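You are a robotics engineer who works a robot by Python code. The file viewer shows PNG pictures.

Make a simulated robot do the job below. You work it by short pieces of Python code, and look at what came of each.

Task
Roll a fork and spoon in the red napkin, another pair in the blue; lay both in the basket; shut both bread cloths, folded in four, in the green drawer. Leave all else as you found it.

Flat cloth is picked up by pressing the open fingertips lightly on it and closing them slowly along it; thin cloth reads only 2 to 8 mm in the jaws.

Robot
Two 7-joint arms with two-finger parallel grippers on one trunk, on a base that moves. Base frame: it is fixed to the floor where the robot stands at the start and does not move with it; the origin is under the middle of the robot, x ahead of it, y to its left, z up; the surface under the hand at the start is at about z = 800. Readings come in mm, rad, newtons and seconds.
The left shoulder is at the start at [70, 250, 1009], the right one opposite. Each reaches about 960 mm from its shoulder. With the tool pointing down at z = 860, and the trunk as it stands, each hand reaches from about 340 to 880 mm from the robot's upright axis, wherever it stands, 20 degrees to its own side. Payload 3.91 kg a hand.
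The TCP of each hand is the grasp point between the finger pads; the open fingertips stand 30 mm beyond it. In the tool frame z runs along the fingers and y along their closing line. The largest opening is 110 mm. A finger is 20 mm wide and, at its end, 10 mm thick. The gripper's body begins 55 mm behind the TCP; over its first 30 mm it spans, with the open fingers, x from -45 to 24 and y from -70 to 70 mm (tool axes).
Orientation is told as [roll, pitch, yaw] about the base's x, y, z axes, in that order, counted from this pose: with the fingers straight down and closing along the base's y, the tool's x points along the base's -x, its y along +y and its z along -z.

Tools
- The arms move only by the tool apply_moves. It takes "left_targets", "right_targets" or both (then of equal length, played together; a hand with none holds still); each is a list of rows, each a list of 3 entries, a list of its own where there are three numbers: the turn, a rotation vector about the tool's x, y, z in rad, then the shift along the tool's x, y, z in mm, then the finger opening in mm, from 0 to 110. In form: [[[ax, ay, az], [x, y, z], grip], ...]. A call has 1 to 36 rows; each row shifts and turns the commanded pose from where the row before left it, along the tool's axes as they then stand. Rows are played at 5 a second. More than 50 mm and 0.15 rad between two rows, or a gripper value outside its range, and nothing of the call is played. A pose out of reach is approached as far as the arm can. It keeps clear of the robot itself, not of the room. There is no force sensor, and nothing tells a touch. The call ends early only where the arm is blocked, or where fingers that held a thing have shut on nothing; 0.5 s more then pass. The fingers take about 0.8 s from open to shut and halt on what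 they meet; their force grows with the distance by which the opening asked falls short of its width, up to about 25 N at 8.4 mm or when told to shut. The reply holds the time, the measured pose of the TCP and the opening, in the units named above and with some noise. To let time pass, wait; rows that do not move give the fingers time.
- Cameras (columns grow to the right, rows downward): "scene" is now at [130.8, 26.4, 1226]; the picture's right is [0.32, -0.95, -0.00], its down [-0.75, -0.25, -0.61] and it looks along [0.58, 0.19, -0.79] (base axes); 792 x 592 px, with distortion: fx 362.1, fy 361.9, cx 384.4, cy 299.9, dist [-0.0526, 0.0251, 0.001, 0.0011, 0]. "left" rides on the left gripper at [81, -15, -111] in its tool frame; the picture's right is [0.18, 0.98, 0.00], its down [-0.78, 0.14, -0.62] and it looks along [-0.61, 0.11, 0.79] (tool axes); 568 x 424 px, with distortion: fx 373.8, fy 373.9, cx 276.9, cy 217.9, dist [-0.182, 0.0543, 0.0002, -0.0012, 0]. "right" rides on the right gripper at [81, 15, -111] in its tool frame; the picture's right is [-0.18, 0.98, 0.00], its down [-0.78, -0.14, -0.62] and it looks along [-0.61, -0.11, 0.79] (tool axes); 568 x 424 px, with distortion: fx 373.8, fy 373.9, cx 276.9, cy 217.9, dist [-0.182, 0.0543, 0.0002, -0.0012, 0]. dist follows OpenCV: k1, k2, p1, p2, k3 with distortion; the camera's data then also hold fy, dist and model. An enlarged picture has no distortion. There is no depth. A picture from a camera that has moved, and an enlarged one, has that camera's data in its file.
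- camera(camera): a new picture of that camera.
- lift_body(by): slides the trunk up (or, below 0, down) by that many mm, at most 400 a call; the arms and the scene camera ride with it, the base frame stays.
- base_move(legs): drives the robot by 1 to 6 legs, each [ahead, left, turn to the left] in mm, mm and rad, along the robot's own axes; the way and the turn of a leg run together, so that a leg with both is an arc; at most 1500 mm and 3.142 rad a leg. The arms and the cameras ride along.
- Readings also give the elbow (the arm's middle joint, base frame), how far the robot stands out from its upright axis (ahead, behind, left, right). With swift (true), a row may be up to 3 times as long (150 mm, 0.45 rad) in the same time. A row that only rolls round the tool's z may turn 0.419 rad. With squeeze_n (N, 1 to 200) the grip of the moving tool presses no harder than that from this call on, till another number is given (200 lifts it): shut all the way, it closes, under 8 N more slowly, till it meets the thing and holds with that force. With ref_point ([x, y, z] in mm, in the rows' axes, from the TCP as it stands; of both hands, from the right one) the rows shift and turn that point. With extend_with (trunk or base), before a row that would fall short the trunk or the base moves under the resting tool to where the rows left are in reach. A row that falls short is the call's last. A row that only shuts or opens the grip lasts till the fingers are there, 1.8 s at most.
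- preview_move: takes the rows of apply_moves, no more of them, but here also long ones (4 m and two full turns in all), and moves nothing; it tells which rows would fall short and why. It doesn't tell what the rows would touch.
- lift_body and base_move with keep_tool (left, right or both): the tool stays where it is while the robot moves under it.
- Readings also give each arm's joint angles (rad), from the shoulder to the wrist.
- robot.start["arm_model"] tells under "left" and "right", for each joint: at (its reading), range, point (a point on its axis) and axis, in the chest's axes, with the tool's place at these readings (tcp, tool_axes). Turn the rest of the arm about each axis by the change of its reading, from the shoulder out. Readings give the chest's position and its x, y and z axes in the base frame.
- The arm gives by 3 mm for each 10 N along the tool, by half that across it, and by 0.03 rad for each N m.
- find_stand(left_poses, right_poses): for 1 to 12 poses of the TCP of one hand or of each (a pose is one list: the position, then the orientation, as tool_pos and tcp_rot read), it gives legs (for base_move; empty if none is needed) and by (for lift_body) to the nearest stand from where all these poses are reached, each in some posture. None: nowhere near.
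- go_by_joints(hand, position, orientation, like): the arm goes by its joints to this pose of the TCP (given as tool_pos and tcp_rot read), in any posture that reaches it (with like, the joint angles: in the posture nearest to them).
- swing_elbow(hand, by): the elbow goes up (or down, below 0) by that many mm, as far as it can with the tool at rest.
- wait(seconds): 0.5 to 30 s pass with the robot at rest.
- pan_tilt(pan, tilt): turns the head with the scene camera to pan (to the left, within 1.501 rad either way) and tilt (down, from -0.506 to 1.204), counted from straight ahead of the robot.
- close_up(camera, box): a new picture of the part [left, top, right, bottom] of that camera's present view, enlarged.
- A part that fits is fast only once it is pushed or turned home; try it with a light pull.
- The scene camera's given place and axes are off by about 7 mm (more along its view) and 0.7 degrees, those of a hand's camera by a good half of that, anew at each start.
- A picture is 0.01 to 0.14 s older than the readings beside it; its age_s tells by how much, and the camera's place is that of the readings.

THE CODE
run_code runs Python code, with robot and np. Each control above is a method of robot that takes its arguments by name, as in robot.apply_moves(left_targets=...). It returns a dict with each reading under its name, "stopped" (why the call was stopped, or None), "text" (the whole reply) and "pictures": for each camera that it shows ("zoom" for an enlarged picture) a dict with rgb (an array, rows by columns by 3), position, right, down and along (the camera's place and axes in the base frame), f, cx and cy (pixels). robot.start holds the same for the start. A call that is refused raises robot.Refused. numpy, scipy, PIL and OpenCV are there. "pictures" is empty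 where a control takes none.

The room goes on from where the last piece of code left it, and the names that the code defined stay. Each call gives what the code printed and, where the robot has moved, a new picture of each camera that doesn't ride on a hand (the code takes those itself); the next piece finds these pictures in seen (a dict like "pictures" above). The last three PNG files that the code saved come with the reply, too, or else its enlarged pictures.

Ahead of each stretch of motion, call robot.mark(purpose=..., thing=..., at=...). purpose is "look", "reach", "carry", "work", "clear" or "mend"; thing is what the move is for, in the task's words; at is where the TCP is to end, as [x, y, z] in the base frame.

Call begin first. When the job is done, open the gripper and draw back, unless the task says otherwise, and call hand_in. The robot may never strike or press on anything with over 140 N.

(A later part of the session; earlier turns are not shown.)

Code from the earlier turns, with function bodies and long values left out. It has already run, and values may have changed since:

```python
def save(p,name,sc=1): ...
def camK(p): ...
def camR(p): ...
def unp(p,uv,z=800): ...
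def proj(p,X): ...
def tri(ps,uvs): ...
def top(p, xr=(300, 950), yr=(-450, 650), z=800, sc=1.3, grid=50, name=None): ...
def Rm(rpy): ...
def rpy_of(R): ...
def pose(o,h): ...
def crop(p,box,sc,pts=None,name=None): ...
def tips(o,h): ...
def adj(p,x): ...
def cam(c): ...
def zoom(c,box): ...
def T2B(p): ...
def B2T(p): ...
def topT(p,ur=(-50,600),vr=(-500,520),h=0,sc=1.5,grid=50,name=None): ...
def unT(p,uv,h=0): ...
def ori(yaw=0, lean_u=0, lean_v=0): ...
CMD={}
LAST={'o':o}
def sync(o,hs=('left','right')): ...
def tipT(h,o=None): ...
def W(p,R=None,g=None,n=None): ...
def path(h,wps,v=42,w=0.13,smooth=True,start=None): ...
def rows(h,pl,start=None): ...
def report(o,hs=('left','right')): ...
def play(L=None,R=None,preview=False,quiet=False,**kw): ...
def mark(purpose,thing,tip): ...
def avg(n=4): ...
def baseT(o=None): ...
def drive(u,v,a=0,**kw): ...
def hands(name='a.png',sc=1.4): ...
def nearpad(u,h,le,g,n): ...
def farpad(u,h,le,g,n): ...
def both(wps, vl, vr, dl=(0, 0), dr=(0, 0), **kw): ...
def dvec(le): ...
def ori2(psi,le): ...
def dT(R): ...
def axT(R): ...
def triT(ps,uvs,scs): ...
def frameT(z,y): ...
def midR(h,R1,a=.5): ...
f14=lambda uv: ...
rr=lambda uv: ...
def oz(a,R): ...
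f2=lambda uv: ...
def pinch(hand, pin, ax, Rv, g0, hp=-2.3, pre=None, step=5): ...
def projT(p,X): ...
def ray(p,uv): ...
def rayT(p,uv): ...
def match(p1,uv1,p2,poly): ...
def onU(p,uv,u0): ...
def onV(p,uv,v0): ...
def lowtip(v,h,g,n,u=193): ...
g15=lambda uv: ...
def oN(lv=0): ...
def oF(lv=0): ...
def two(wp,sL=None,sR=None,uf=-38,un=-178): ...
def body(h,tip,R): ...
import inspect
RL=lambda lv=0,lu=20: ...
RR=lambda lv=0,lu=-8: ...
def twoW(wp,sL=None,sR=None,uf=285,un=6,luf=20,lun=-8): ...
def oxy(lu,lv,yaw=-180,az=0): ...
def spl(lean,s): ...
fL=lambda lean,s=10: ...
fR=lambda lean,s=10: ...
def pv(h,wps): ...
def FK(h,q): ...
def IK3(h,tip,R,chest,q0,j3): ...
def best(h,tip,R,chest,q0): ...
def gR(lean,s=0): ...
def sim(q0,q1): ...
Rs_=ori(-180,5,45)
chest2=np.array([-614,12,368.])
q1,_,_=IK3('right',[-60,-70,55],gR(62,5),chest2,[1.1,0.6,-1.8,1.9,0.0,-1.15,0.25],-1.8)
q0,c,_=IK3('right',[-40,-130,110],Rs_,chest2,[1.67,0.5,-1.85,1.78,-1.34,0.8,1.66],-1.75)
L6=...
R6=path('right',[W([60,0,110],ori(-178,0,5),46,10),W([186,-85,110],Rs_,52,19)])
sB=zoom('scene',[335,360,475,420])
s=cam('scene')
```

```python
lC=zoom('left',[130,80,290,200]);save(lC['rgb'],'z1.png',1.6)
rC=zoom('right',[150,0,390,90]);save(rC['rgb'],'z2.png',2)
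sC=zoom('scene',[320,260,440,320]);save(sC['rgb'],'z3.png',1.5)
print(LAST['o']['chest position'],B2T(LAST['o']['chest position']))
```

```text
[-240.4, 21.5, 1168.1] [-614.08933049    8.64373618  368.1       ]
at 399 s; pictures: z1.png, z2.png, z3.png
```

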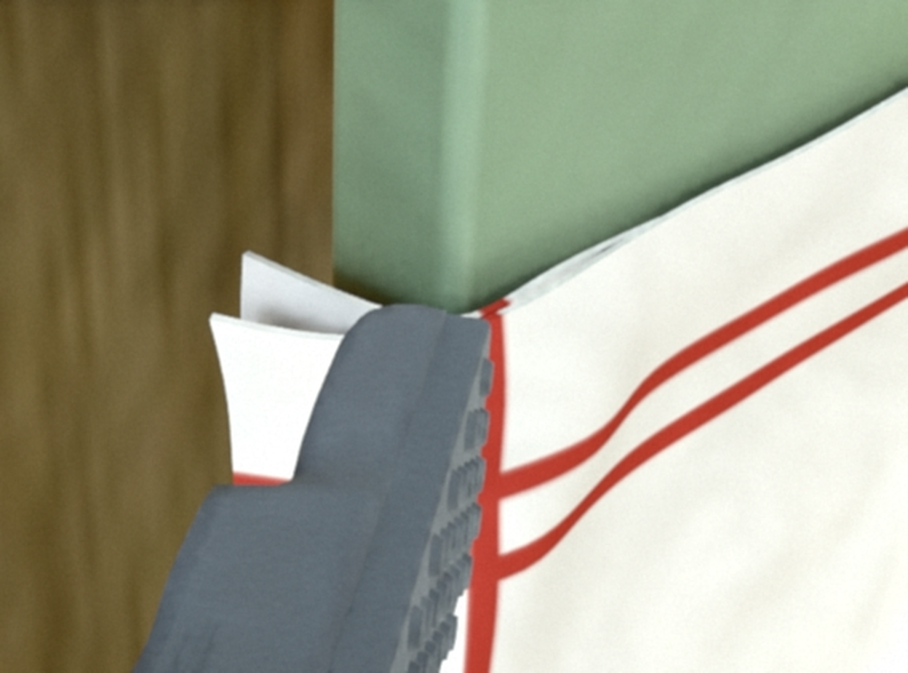

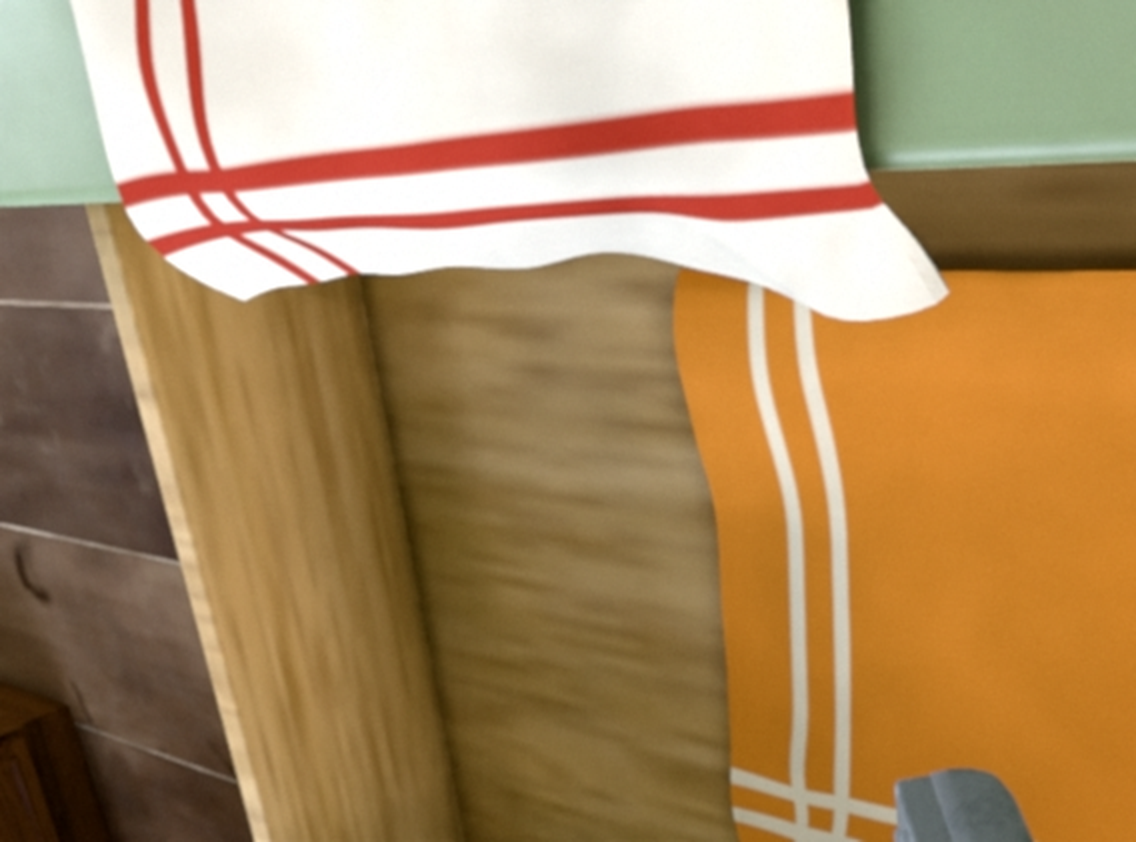

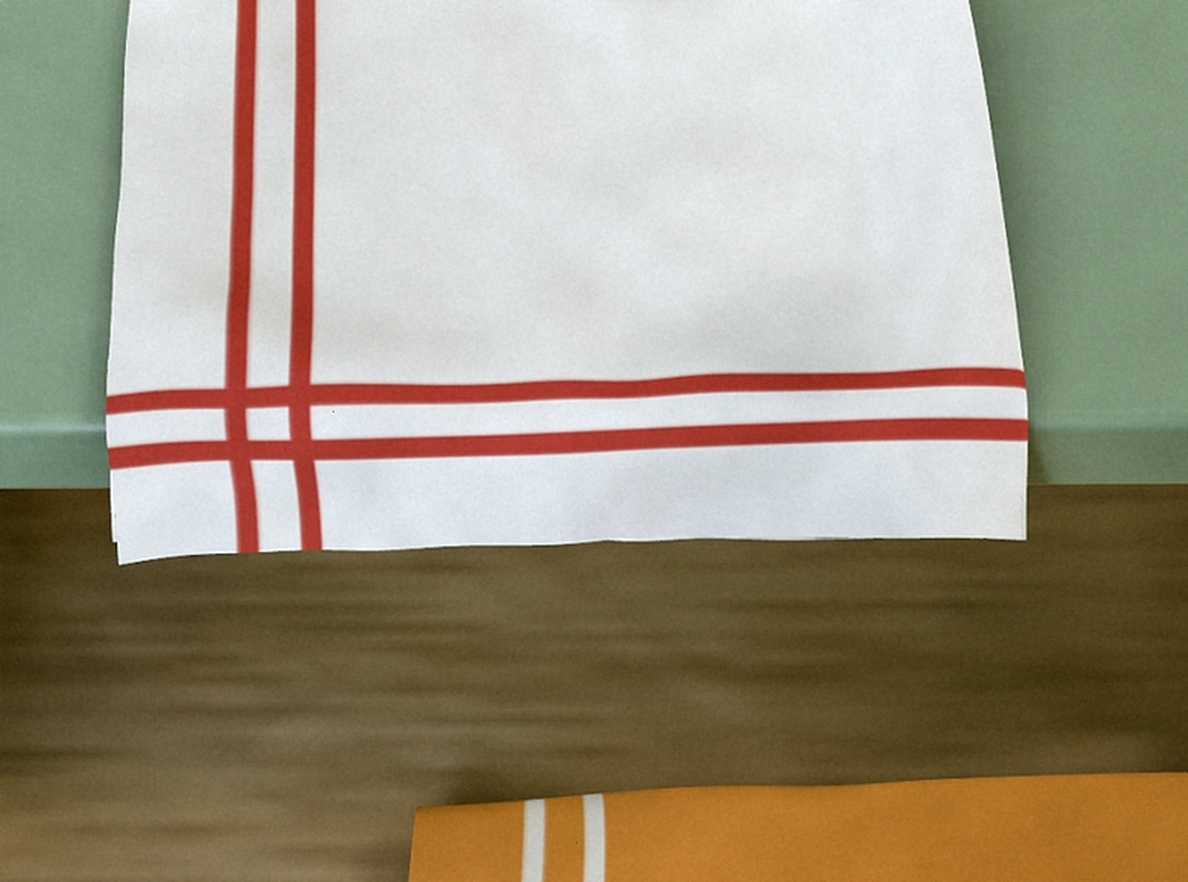

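```python
print('top corner LR',triT([lC,rC],[(211,315),(246,300)],[1.6,2]),'LS',triT([lC,sC],[(211,315),(119,564)],[1.6,1.5]))
print('low corner LS',triT([lC,sC],[(243,252),(113,541)],[1.6,1.5]), onV(lC,(np.array((243,252))+.5)/1.6-.5,119))
print('cross22 LR',triT([lC,rC],[(485,568),(221,180)],[1.6,2]))
print('loop corner RS',triT([rC,sC],[(948,293),(1026,540)],[2,1.5]))
print('s2 right RS',triT([rC,sC],[(854,111),(1025,380)],[2,1.5]))
d16=lambda uv:(np.array(uv)+.5)/1.6-.5
print('edge L',unT(lC,d16((462,100)),-1),unT(lC,d16((333,100)),-27),'edge R',unT(rC,f2((1000,162)),-1),unT(rC,f2((50,204)),-1))
print('orange',unT(rC,f2((680,270)),-102),unT(rC,f2((1130,272)),-102))
```

```text
top corner LR (array([-11.7, 111.7, -16.1]), array([0.7, 0.7])) LS (array([-17.3, 114.1, -14.3]), array([2.5, 2.5]))
low corner LS (array([ -7.6, 116.9, -19.2]), array([2.3, 2.3])) [ -8.  119.  -15.3]
cross22 LR (array([14. , 73.6,  8. ]), array([0.8, 0.8]))
loop corner RS (array([ -9.7, -78.3, -16.7]), array([2.4, 2.4]))
s2 right RS (array([ 16.4, -78.4,   5.2]), array([1.9, 1.9]))
edge L [ 13.08844971 138.45426673  -1.        ] [ 17.89033865 126.42710262 -27.        ] edge R [ 10.05472034 -95.31288239  -1.        ] [ 11.16237882 161.49935014  -1.        ]
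orange [ -19.8036997    60.37878991 -102.        ] [ -20.19229081  -56.49930073 -102.        ]
at 399 s; pictures: none, as the robot has not moved
```

```python
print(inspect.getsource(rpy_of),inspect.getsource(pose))
chest2=B2T(LAST['o']['chest position'])
Rt=gR(64,4);tp=np.array([-50,-63,45.])
q1,c,_=IK3('right',tp,Rt,chest2,[1.1,0.6,-1.8,1.9,0.0,-1.15,0.25],-1.6)
sim(np.array(LAST['o']['right_joint angles']),q1)
print(rpy_of(Rt),rpy_of(CMD['right'][1]),LAST['o']['right_tcp_rot'])
```

```text
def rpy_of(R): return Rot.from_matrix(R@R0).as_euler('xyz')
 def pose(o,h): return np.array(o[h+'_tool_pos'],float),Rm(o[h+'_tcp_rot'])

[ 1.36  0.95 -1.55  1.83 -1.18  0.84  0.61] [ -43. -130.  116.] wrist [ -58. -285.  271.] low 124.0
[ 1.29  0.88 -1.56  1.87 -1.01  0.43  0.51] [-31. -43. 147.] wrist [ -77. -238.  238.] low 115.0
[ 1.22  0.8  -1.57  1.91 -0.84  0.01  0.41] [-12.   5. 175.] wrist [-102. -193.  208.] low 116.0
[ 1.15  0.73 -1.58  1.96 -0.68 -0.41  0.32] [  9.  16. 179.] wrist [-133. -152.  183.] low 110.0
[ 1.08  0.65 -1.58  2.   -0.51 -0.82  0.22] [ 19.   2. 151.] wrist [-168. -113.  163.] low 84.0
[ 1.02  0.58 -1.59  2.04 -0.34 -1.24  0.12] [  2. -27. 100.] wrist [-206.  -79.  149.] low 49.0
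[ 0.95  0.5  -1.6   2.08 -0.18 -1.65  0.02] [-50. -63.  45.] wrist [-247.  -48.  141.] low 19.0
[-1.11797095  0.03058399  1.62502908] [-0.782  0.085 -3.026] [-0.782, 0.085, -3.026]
at 399 s; pictures: none, as the robot has not moved
```

```python
mark('reach','white bread cloth',tp)
try:
    o=robot.go_by_joints(hand='right',position=[float(x) for x in T2B(tp)-30*Rt[:,2]],orientation=[float(x) for x in rpy_of(Rt)],like=[float(x) for x in q1])
    LAST['o']=o;sync(o,['right']);report(o);print(o['text'][:300])
except robot.Refused as e: print('refused',e)
l,r=hands('a.png')
```

```text
left tip [-42.1 157.7  85.8] err [-0.4  0.7  0.2] rerr [-0.002 -0.001  0.   ] w 51.2 q [1.31, 0.81, -1.79, 2.25, 0.18, -1.32, 0.12]
right tip [-49.5 -62.9  44.7] err [0. 0. 0.] rerr [0. 0. 0.] w 52.2 q [0.97, 0.51, -1.62, 2.09, -0.18, -1.66, 0.04]
t 403.6 stopped None
time_s: 403.6
left_tool_pos: [285.6, 236.0, 902.9]
left_tcp_rot: [0.964, -0.051, -1.525]
left_width: 51.2
left_joint angles: [1.314, 0.812, -1.787, 2.253, 0.182, -1.318, 0.12]
left_elbow: [40.1, 585.0, 1091.0]
right_tool_pos: [301.7, 15.3, 857.8]
right_tcp_rot: [-1.119, 0.034, 1.627]
right_width: 52
at 404 s; pictures: scene, a.png
```

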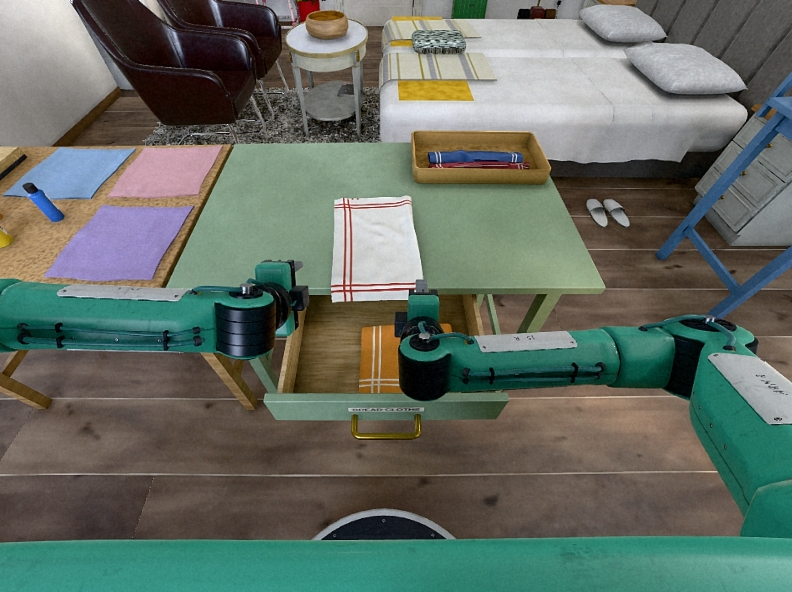

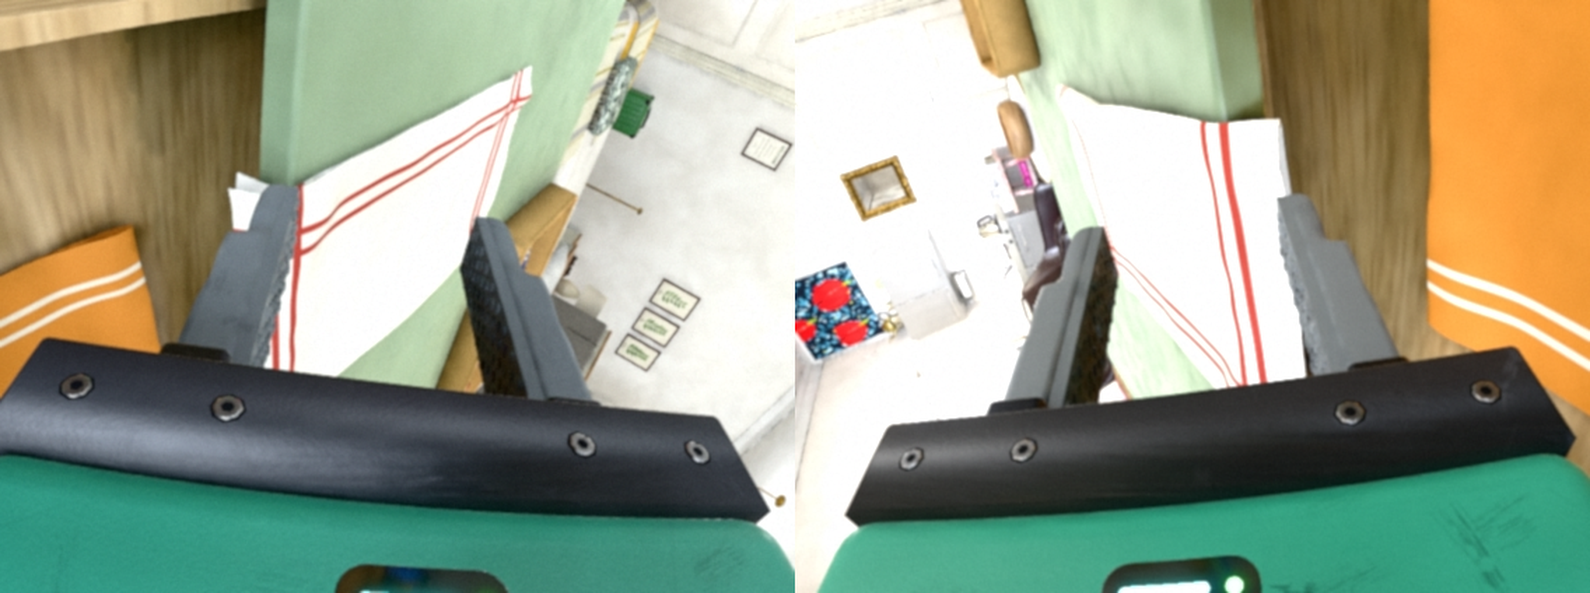

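```python
LEAN=70
nn=np.array([np.cos(np.radians(LEAN)),0,np.sin(np.radians(LEAN))]);ff=np.array([np.sin(np.radians(LEAN)),0,-np.cos(np.radians(LEAN))])
GL,GR=fL(LEAN,3),gR(LEAN,-3)
print(dT(GL),dT(GR))
low=lambda u,v,h,g: np.array([u,v,h])+g/2*nn
VL,VR=96,-62
L7=path('left',[W(low(5,VL,-29,56)-34*ff,GL,56,6),W(low(5,VL,-29,56),GL,56,3)])
R7=path('right',[W(low(5,VR,-27,56)-34*ff,GR,56,6),W(low(5,VR,-27,56),GR,56,3)])
play(L7,R7,preview=True)
mark('reach','white bread cloth',low(5,VL,-29,56))
o=play(L7,R7)
l,r=hands('a.png')
```

```text
[ 0.9384048  -0.05233596 -0.34155142] [ 0.9384048   0.05233596 -0.34155142]
9 rows {'left': (np.float64(25.1), np.float64(0.044)), 'right': (np.float64(12.6), np.float64(0.027))} every row is in reach
left tip [14.7 95.9 -2.6] err [ 0.1 -0.1  0.1] rerr [0.001 0.002 0.002] w 54.4 q [1.11, 0.55, -1.86, 1.89, -0.27, -1.35, 0.3]
right tip [ 13.8 -62.7   0.3] err [-0.8 -0.7  1. ] rerr [ 0.002  0.005 -0.004] w 55.4 q [0.97, 0.53, -1.68, 1.88, -0.32, -1.33, 0.16]
t 405.9 stopped None
at 406 s; pictures: scene, a.png
```

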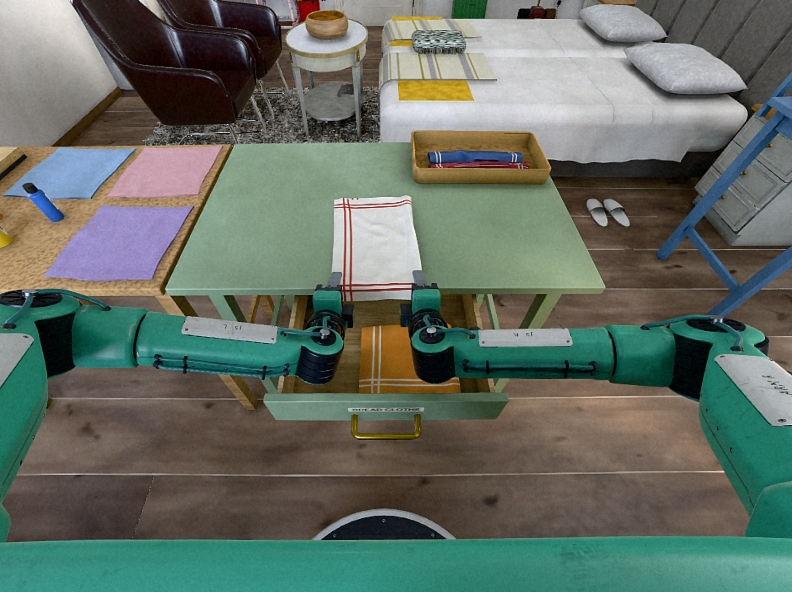

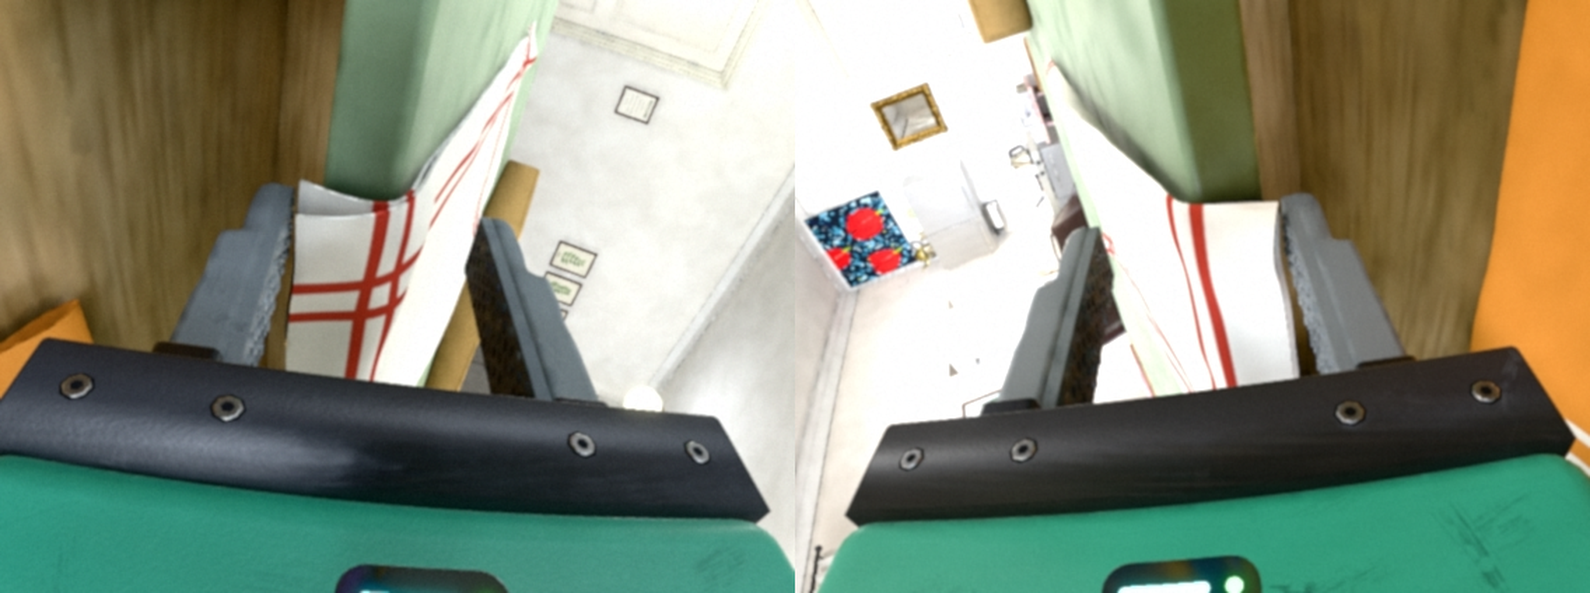

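```python
sq=[(5,-22,50,1),(2,-14,42,1),(-1,-7,34,1),(0,-2,27,1),(6,1,20,2)]
L8=path('left',[W(low(u,VL,h,g),GL,g,n) for u,h,g,n in sq])
R8=path('right',[W(low(u+.5,VR,h,g),GR,g,n) for u,h,g,n in sq])
mark('reach','white bread cloth',low(6,VL,1,20))
o=play(L8,R8)
lz=zoom('left',[190,80,390,230]);rz=zoom('right',[190,80,390,230]);save(np.hstack([lz['rgb'],rz['rgb']]),'z1.png',1.4)
```

```text
left tip [ 9.2 95.7 10.3] err [-0.2 -0.3 -0. ] rerr [0.001 0.    0.   ] w 20.5 q [1.13, 0.56, -1.86, 1.93, -0.26, -1.37, 0.3]
right tip [  9.6 -62.2  11.4] err [-0.3 -0.2  1. ] rerr [ 0.003  0.003 -0.004] w 20.2 q [0.98, 0.54, -1.67, 1.91, -0.31, -1.35, 0.15]
t 408.1 stopped None
at 408 s; pictures: scene, z1.png
```

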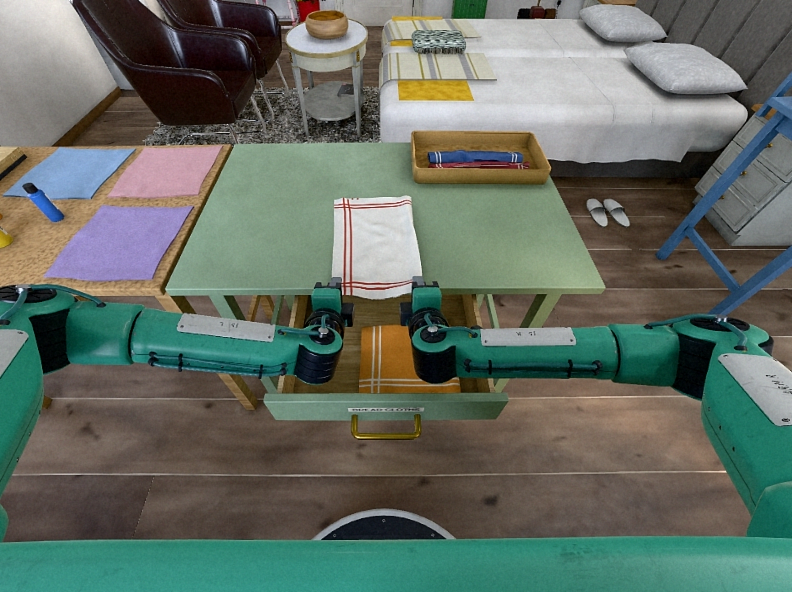

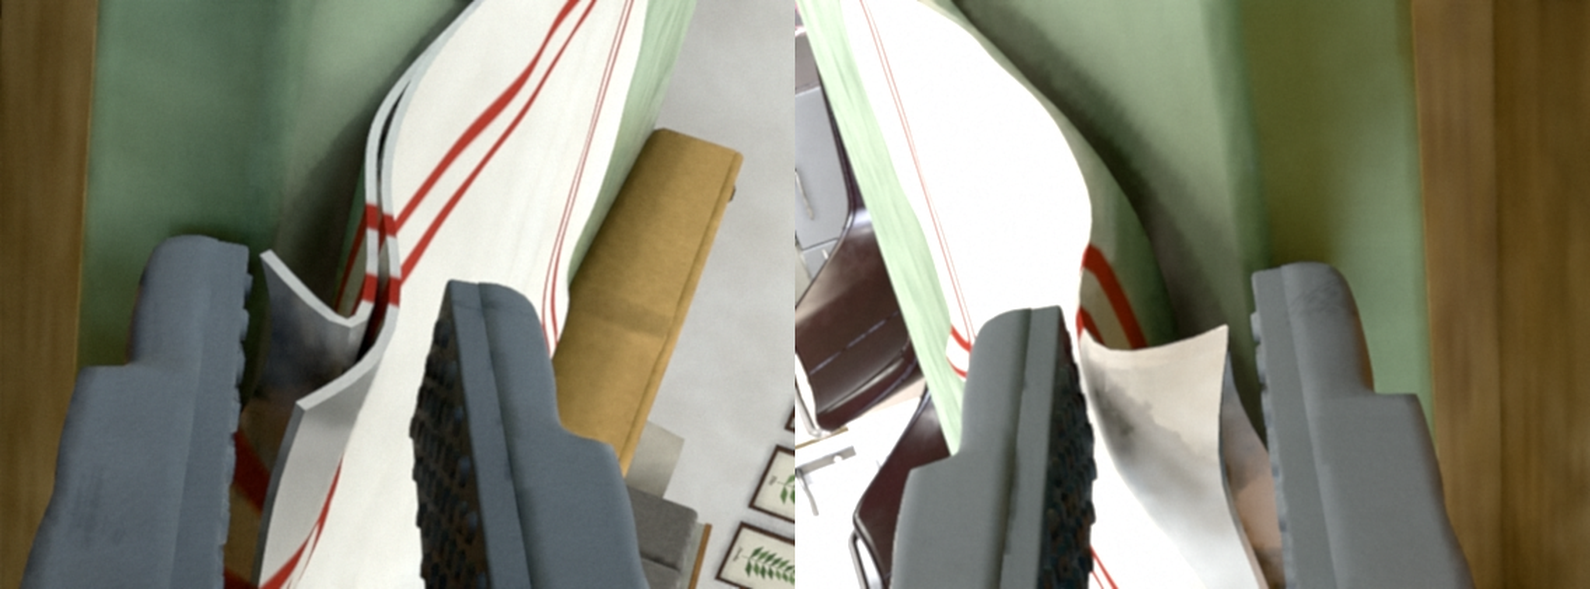

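```python
mark('reach','white bread cloth',low(-6,VL+8,2,22))
L9=path('left',[W(low(-6,VL+8,2,22),GL,22,3)])
R9=path('right',[W(low(-3,VR-7,2,22),GR,22,3)])
o=play(L9,R9)
def look(sc=1.4,box=(190,80,390,230)):
    lz=zoom('left',box);rz=zoom('right',box);save(np.hstack([lz['rgb'],rz['rgb']]),'z1.png',sc);return lz,rz
lz,rz=look()
```

```text
left tip [ -2.5 104.1  12.4] err [-0.3  0.1  0.1] rerr [0.001 0.    0.   ] w 20.5 q [1.13, 0.58, -1.87, 1.97, -0.27, -1.39, 0.29]
right tip [ -0.  -69.4  12.7] err [-0.8 -0.4  0.4] rerr [ 0.003  0.003 -0.004] w 20.2 q [0.97, 0.56, -1.67, 1.95, -0.32, -1.36, 0.15]
t 409.1 stopped None
at 409 s; pictures: scene, z1.png
```

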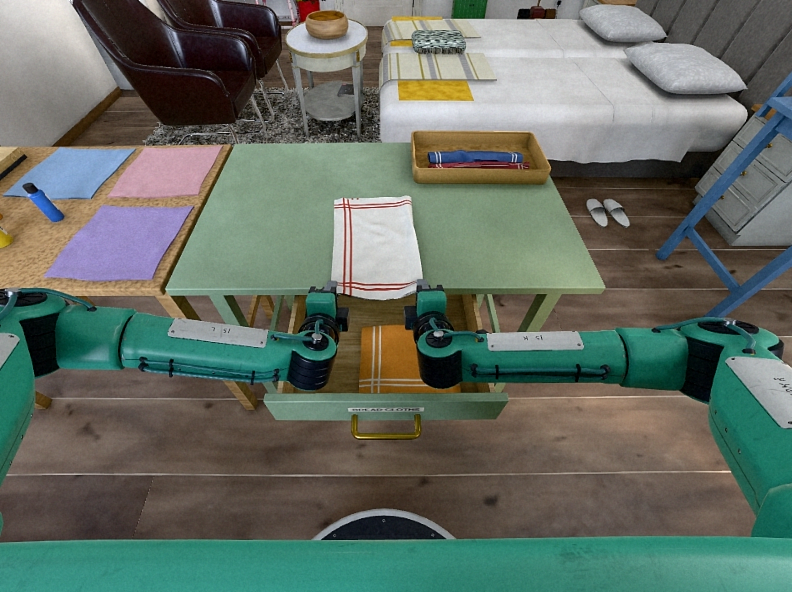

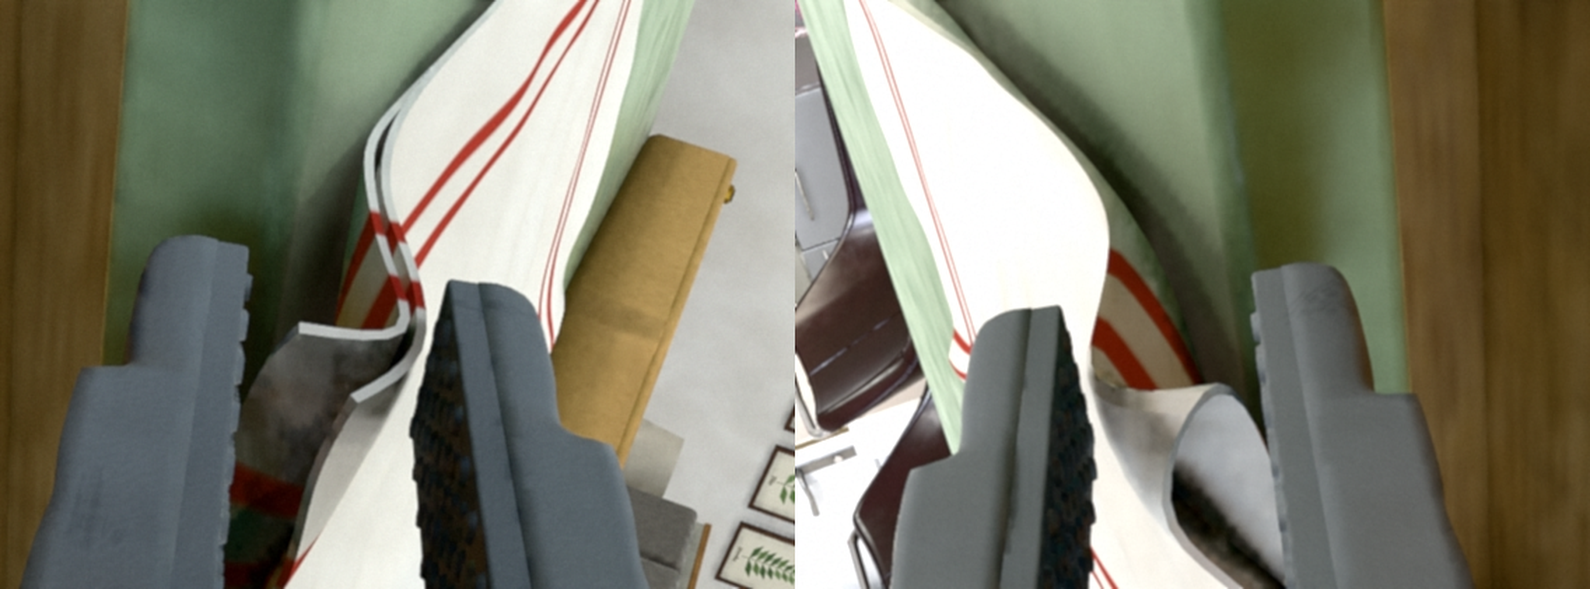

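```python
mark('reach','white bread cloth',low(-17,VL+3,3,22))
o=play(path('left',[W(low(-17,VL+3,3,22),GL,22,3)]),path('right',[W(low(-13,VR-3,3,22),GR,22,3)]))
lz,rz=look()
```

```text
left tip [-13.8  98.5  14.2] err [-0.5 -0.5  0.9] rerr [0.001 0.    0.   ] w 20.5 q [1.12, 0.57, -1.87, 1.99, -0.28, -1.42, 0.29]
right tip [ -9.7 -65.6  14.3] err [-0.4 -0.6  1. ] rerr [ 0.003  0.003 -0.004] w 20.2 q [0.96, 0.56, -1.67, 1.97, -0.33, -1.39, 0.14]
t 410.2 stopped None
at 410 s; pictures: scene, z1.png
```

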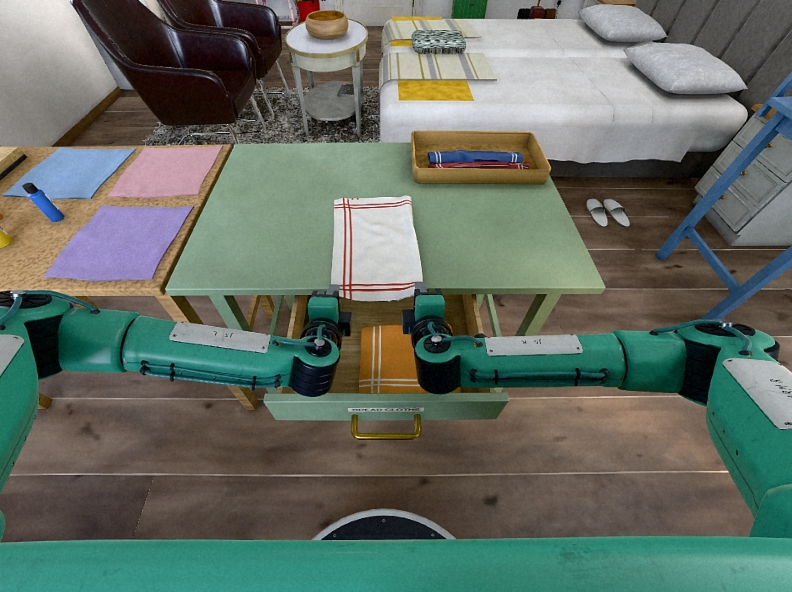

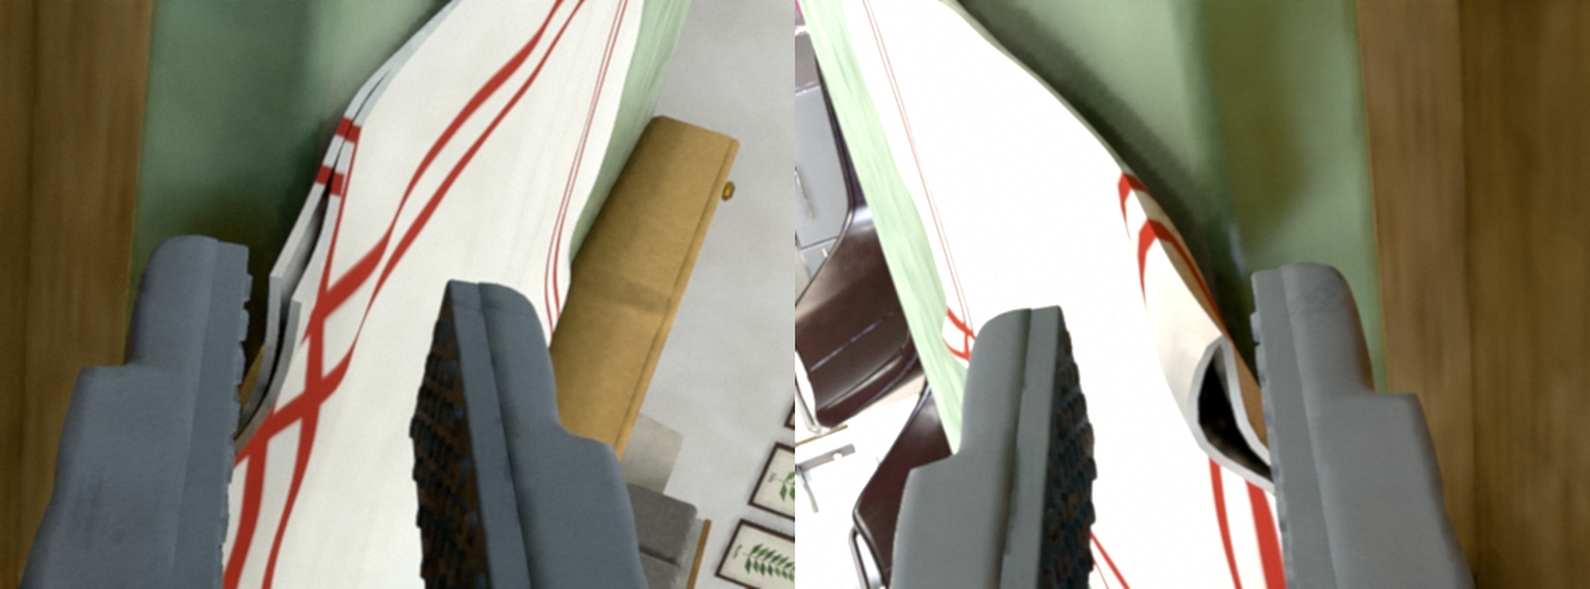

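```python
sD=zoom('scene',[310,265,440,325]);save(sD['rgb'],'z3.png',1.5)
def toolxyz(h,P): 
    Pm,Rm_=pose(LAST['o'],h);return (Rm_.T@(T2B(P)-(Pm+30*Rm_[:,2]))).round(1)
for v_ in (110,114,118):
    pts=[onV(lz,f14(uv),v_) for uv in ((272,277),(293,300),(322,172),(335,183),(343,124))]
    print(v_,[p.tolist() for p in pts],[toolxyz('left',p).tolist() for p in pts[:2]],np.linalg.norm(pts[0]-pts[2]),np.linalg.norm(pts[1]-pts[3]))
for v_ in (-76,-80,-84):
    pts=[onV(rz,f14((uv[0]-795,uv[1])),v_) for uv in ((1222,337),(1152,226),(1130,180))]
    print(v_,[p.tolist() for p in pts],toolxyz('right',pts[0]),np.linalg.norm(pts[0]-pts[1]))
```

```text
110 [[-23.6, 110.0, 10.0], [-26.3, 110.0, 13.4], [1.4, 110.0, 5.9], [-0.2, 110.0, 8.1], [15.0, 110.0, 3.5]] [[11.1, -7.4, -8.4], [10.9, -5.1, -12.1]] 25.33396929026322 26.632686683847727
114 [[-30.1, 114.0, 12.1], [-32.7, 114.0, 15.3], [-6.5, 114.0, 8.2], [-8.0, 114.0, 10.3], [6.4, 114.0, 5.9]] [[14.7, -7.6, -15.4], [14.5, -5.5, -18.9]] 23.920075250717755 25.200992043965257
118 [[-36.6, 118.0, 14.2], [-39.0, 118.0, 17.2], [-14.4, 118.0, 10.5], [-15.8, 118.0, 12.5], [-2.3, 118.0, 8.3]] [[18.3, -7.9, -22.4], [18.2, -5.9, -25.7]] 22.506221362103418 23.671290628100532
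-76 [[-24.4, -76.0, 11.4], [2.2, -76.0, 9.0], [15.0, -76.0, 7.1]] [  9.8   7.7 -13.4] 26.70805122055894
-80 [[-30.4, -80.0, 13.3], [-5.1, -80.0, 11.1], [7.0, -80.0, 9.2]] [ 13.5   8.  -19.8] 25.39547203735343
-84 [[-36.4, -84.0, 15.2], [-12.4, -84.0, 13.1], [-1.0, -84.0, 11.4]] [ 17.2   8.3 -26.3] 24.09169981549662
at 410 s; pictures: z3.png
```

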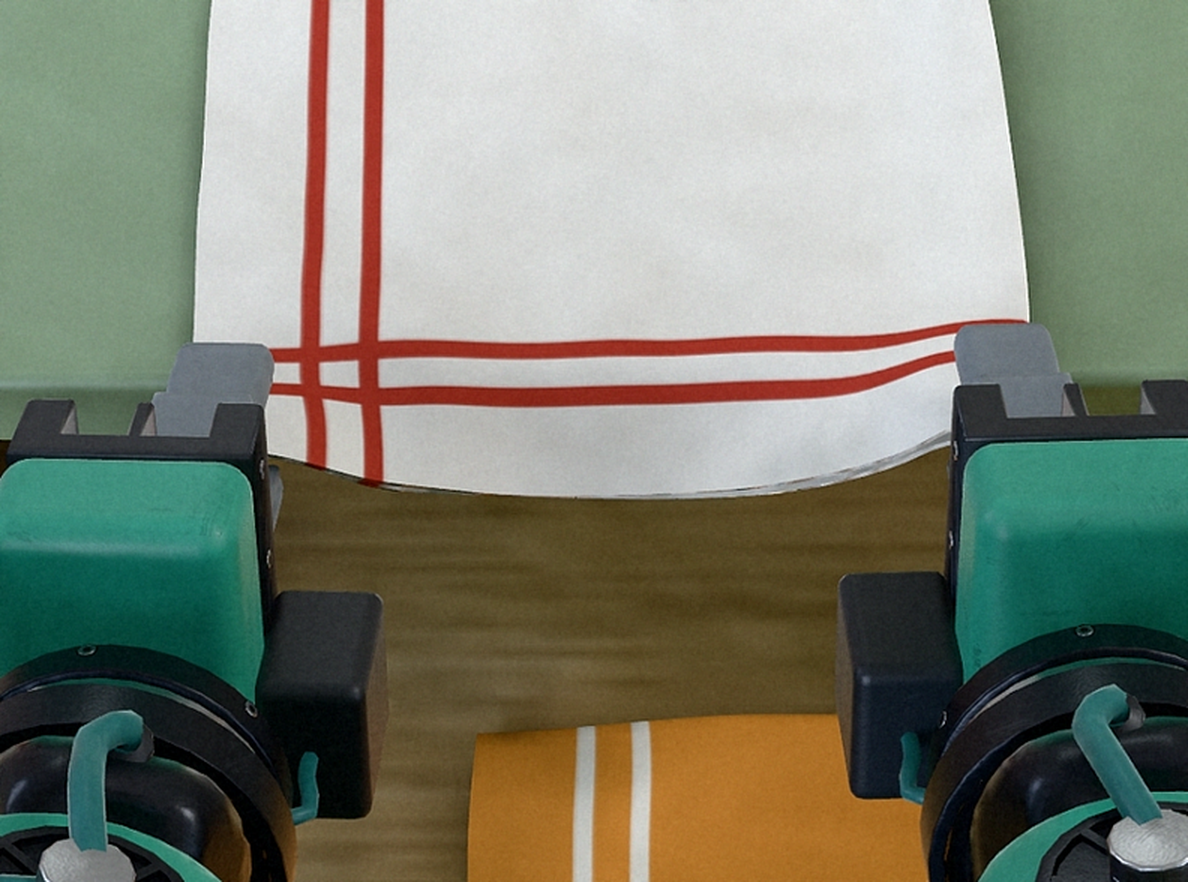

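```python
mark('reach','white bread cloth',low(-16,VL+2,3,3))
o=play(path('left',[W(low(-16,VL+2,3,3),GL,0,3),W(None,None,0,2)]),path('right',[W(low(-12.5,VR-2,3,3),GR,0,3),W(None,None,0,2)]))
lz,rz=look()
```

```text
left tip [-15.9  97.7   4.5] err [-0.4 -0.3  0.1] rerr [-0.001  0.002 -0.   ] w 2.6 q [1.1, 0.57, -1.87, 1.98, -0.3, -1.42, 0.3]
right tip [-12.  -64.1   5.4] err [-0.  -0.1  1. ] rerr [ 0.002  0.005 -0.004] w 2.6 q [0.95, 0.55, -1.68, 1.96, -0.34, -1.39, 0.15]
t 411.3 stopped None
at 411 s; pictures: scene, z1.png
```

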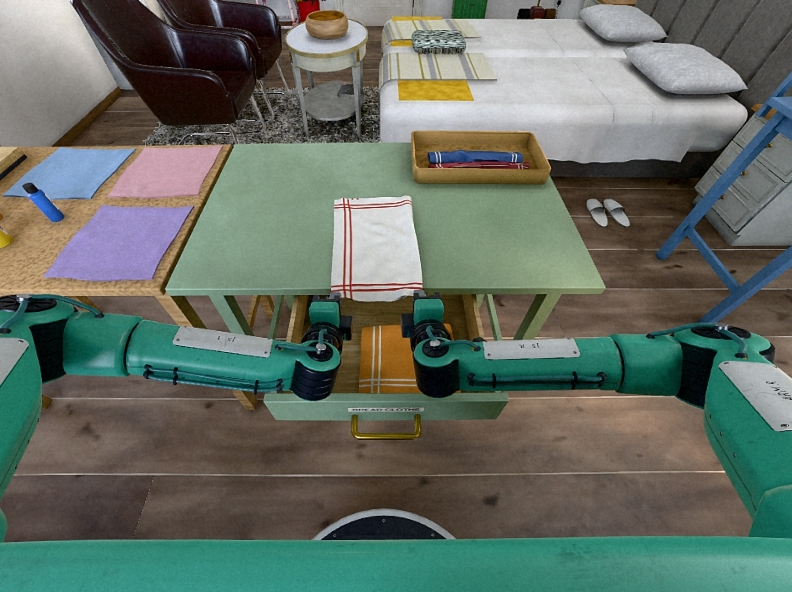

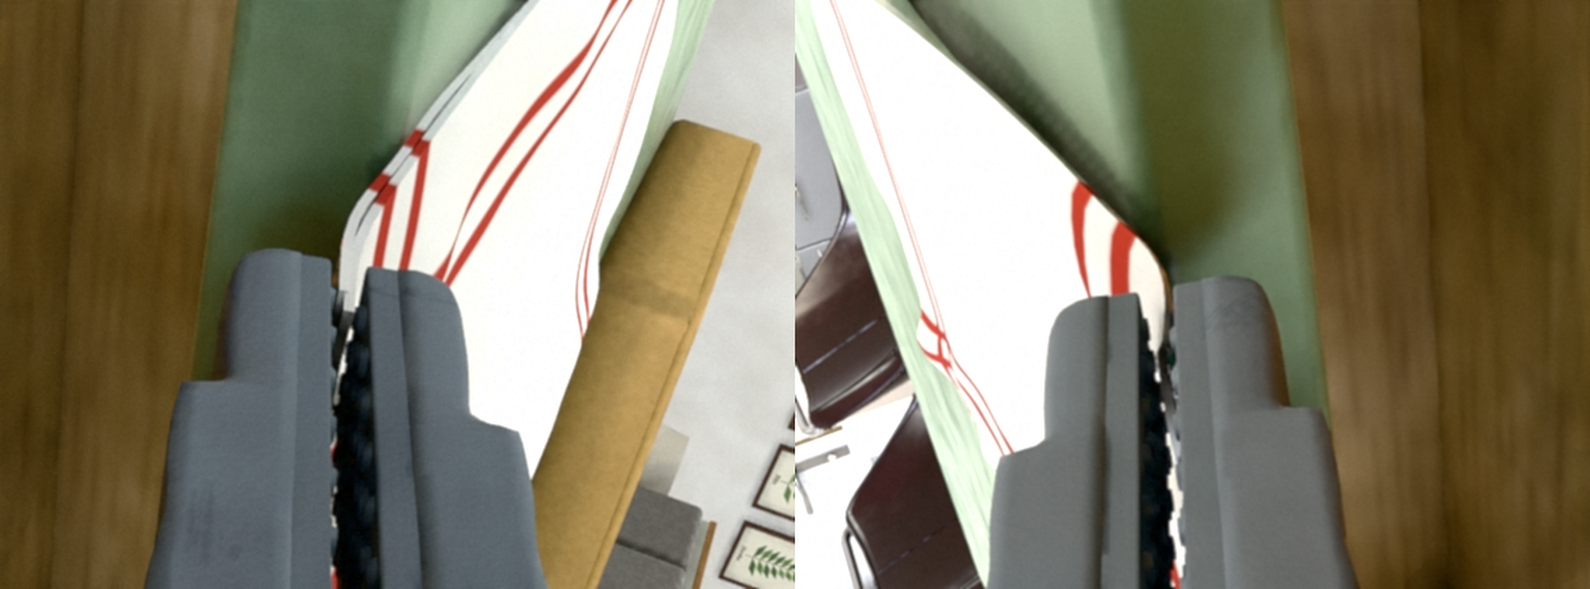

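```python
def pairW(wp,sL=None,sR=None,half=83.5,du=(0,0),dh=(0,0)):
    # wp: (u, vc, h, lean, grip, n)
    return (path('left',[W([u+du[0],v+half,h+dh[0]],fL(le,3),g,n) for u,v,h,le,g,n in wp],start=sL),
            path('right',[W([u+du[1],v-half,h+dh[1]],gR(le,-3),g,n) for u,v,h,le,g,n in wp],start=sR))
wp=[(-8,17,45,58,0,3),(8,14,140,32,0,4),(0,0,255,12,0,4),(-60,-22,338,4,0,4),(-140,-38,340,0,0,4),(-180,-42,320,0,0,4)]
La,Ra=pairW(wp)
play(La,Ra,preview=True)
wp2=[(-188,-42,240,0,0,4),(-165,-42,200,-4,0,2),(-100,-42,130,-6,0,4),(-15,-42,42,0,0,5),(-70,-42,25,8,0,3),(-130,-42,-25,16,0,3),(-160,-42,-85,18,0,4)]
Lb,Rb=pairW(wp2,La[-1],Ra[-1])
play(La+Lb,Ra+Rb,preview=True)
```

```text
23 rows {'left': (np.float64(31.6), np.float64(0.113)), 'right': (np.float64(31.6), np.float64(0.113))} every row is in reach
48 rows {'left': (np.float64(31.6), np.float64(0.113)), 'right': (np.float64(31.6), np.float64(0.113))} every row is in reach
at 411 s; pictures: scene
```

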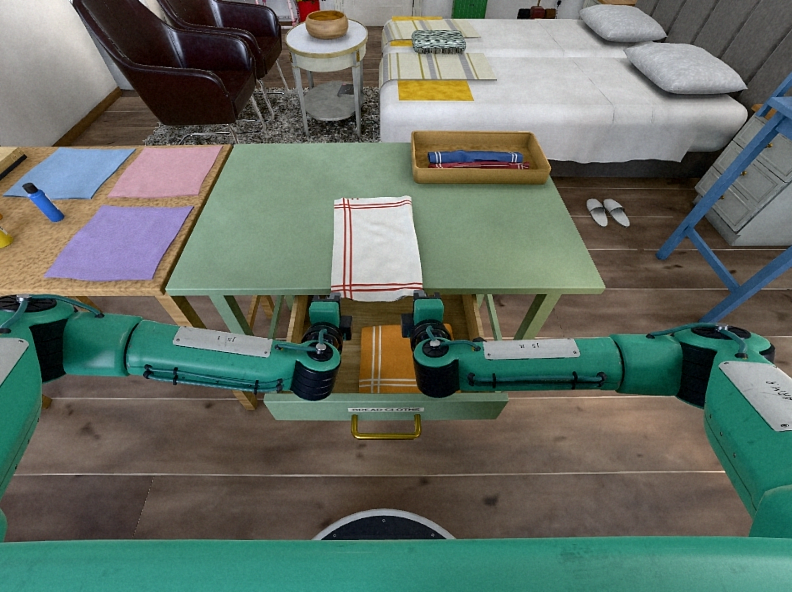

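```python
mark('carry','white bread cloth',[-180,-42,320])
o=play(La,Ra)
s=cam('scene');save(s['rgb'],'s.png',1.5)
l,r=hands('a.png')
```

```text
left tip [-180.5   41.2  320.3] err [-0.5 -0.3  0.3] rerr [ 0.001 -0.002 -0.   ] w 2.6 q [1.81, 0.45, -1.34, 2.0, 1.91, -1.72, 0.04]
right tip [-180.2 -127.   320.2] err [-0.2 -1.5  0.2] rerr [ 0.003  0.006 -0.001] w 2.6 q [1.83, 0.73, -1.36, 2.11, 1.95, -1.74, -0.12]
t 416.8 stopped None
at 417 s; pictures: scene, s.png, a.png
```

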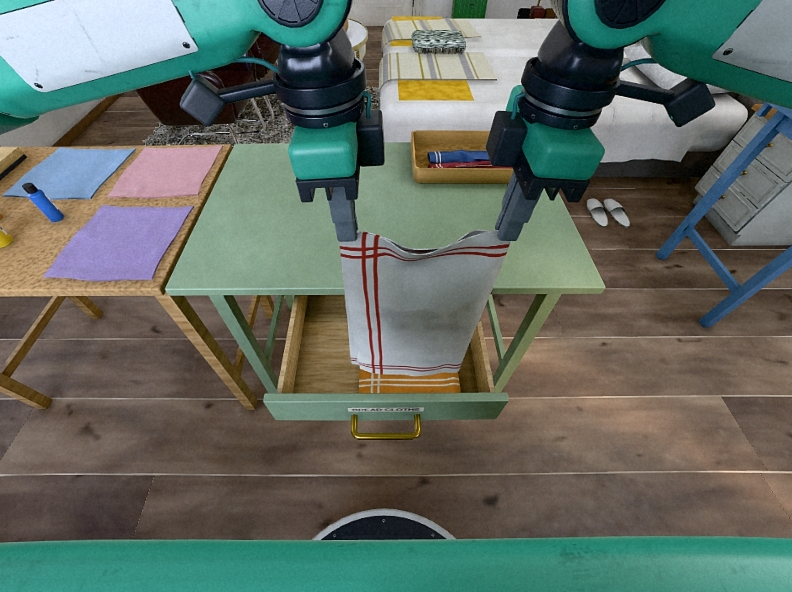

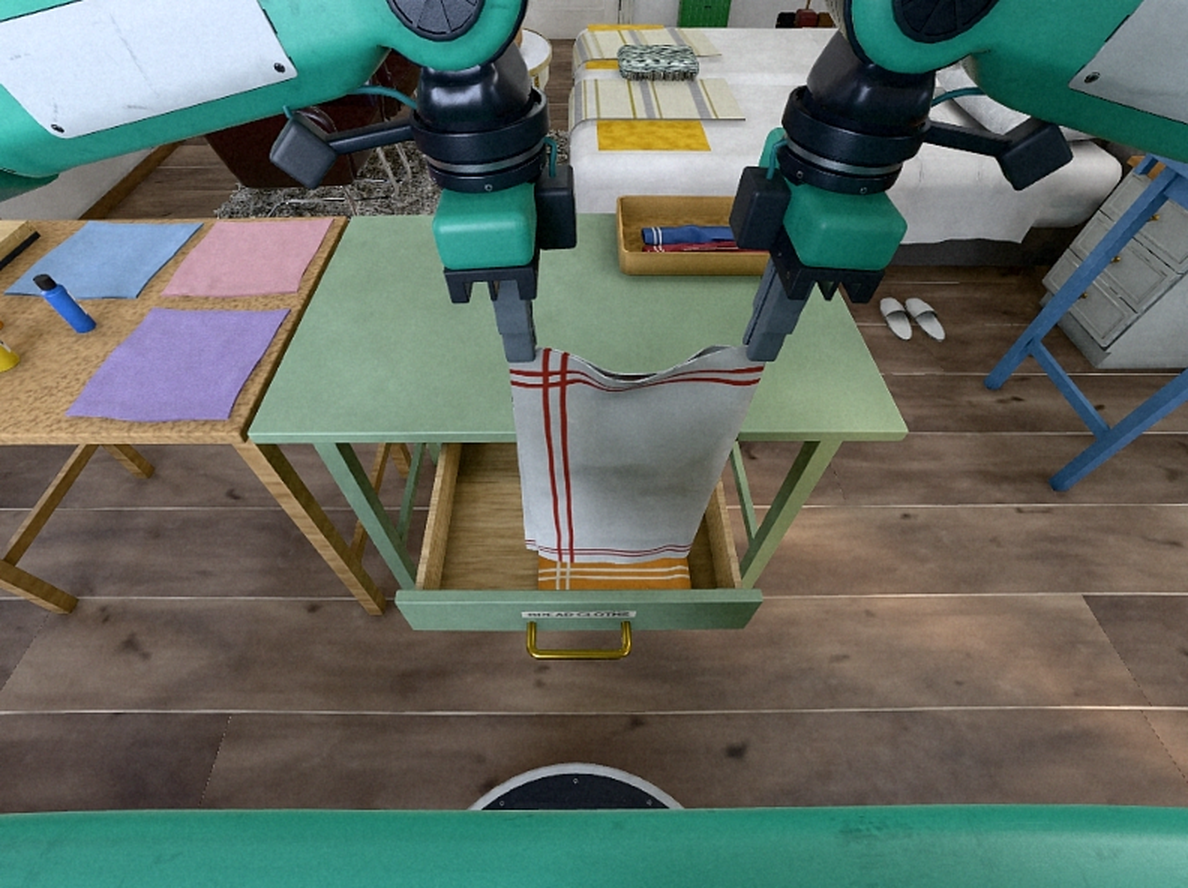

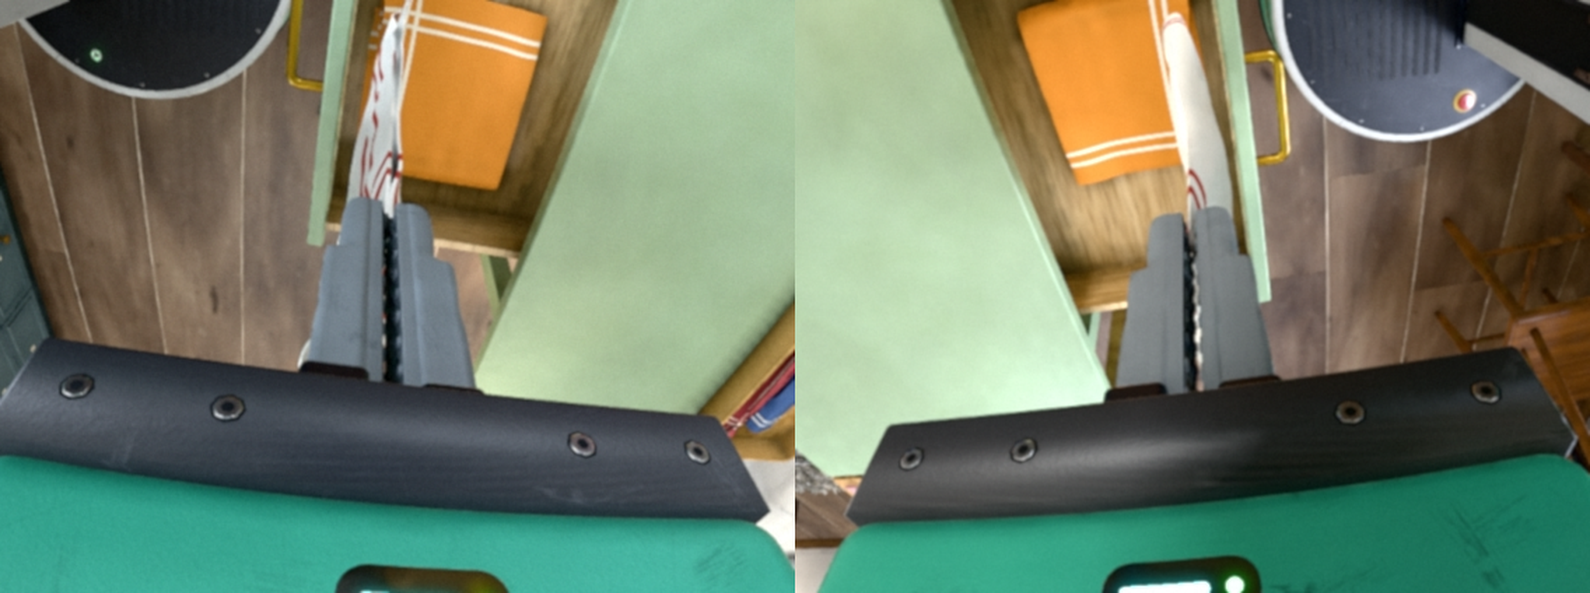

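```python
sE=zoom('scene',[335,330,475,400]);save(sE['rgb'],'z1.png',1.3)
lE=zoom('left',[220,0,380,150]);rE=zoom('right',[200,0,360,150]);save(np.hstack([lE['rgb'],rE['rgb']]),'z2.png',1.6)
print(lE['rgb'].shape)
```

```text
(421, 568, 3)
at 417 s; pictures: z1.png, z2.png
```

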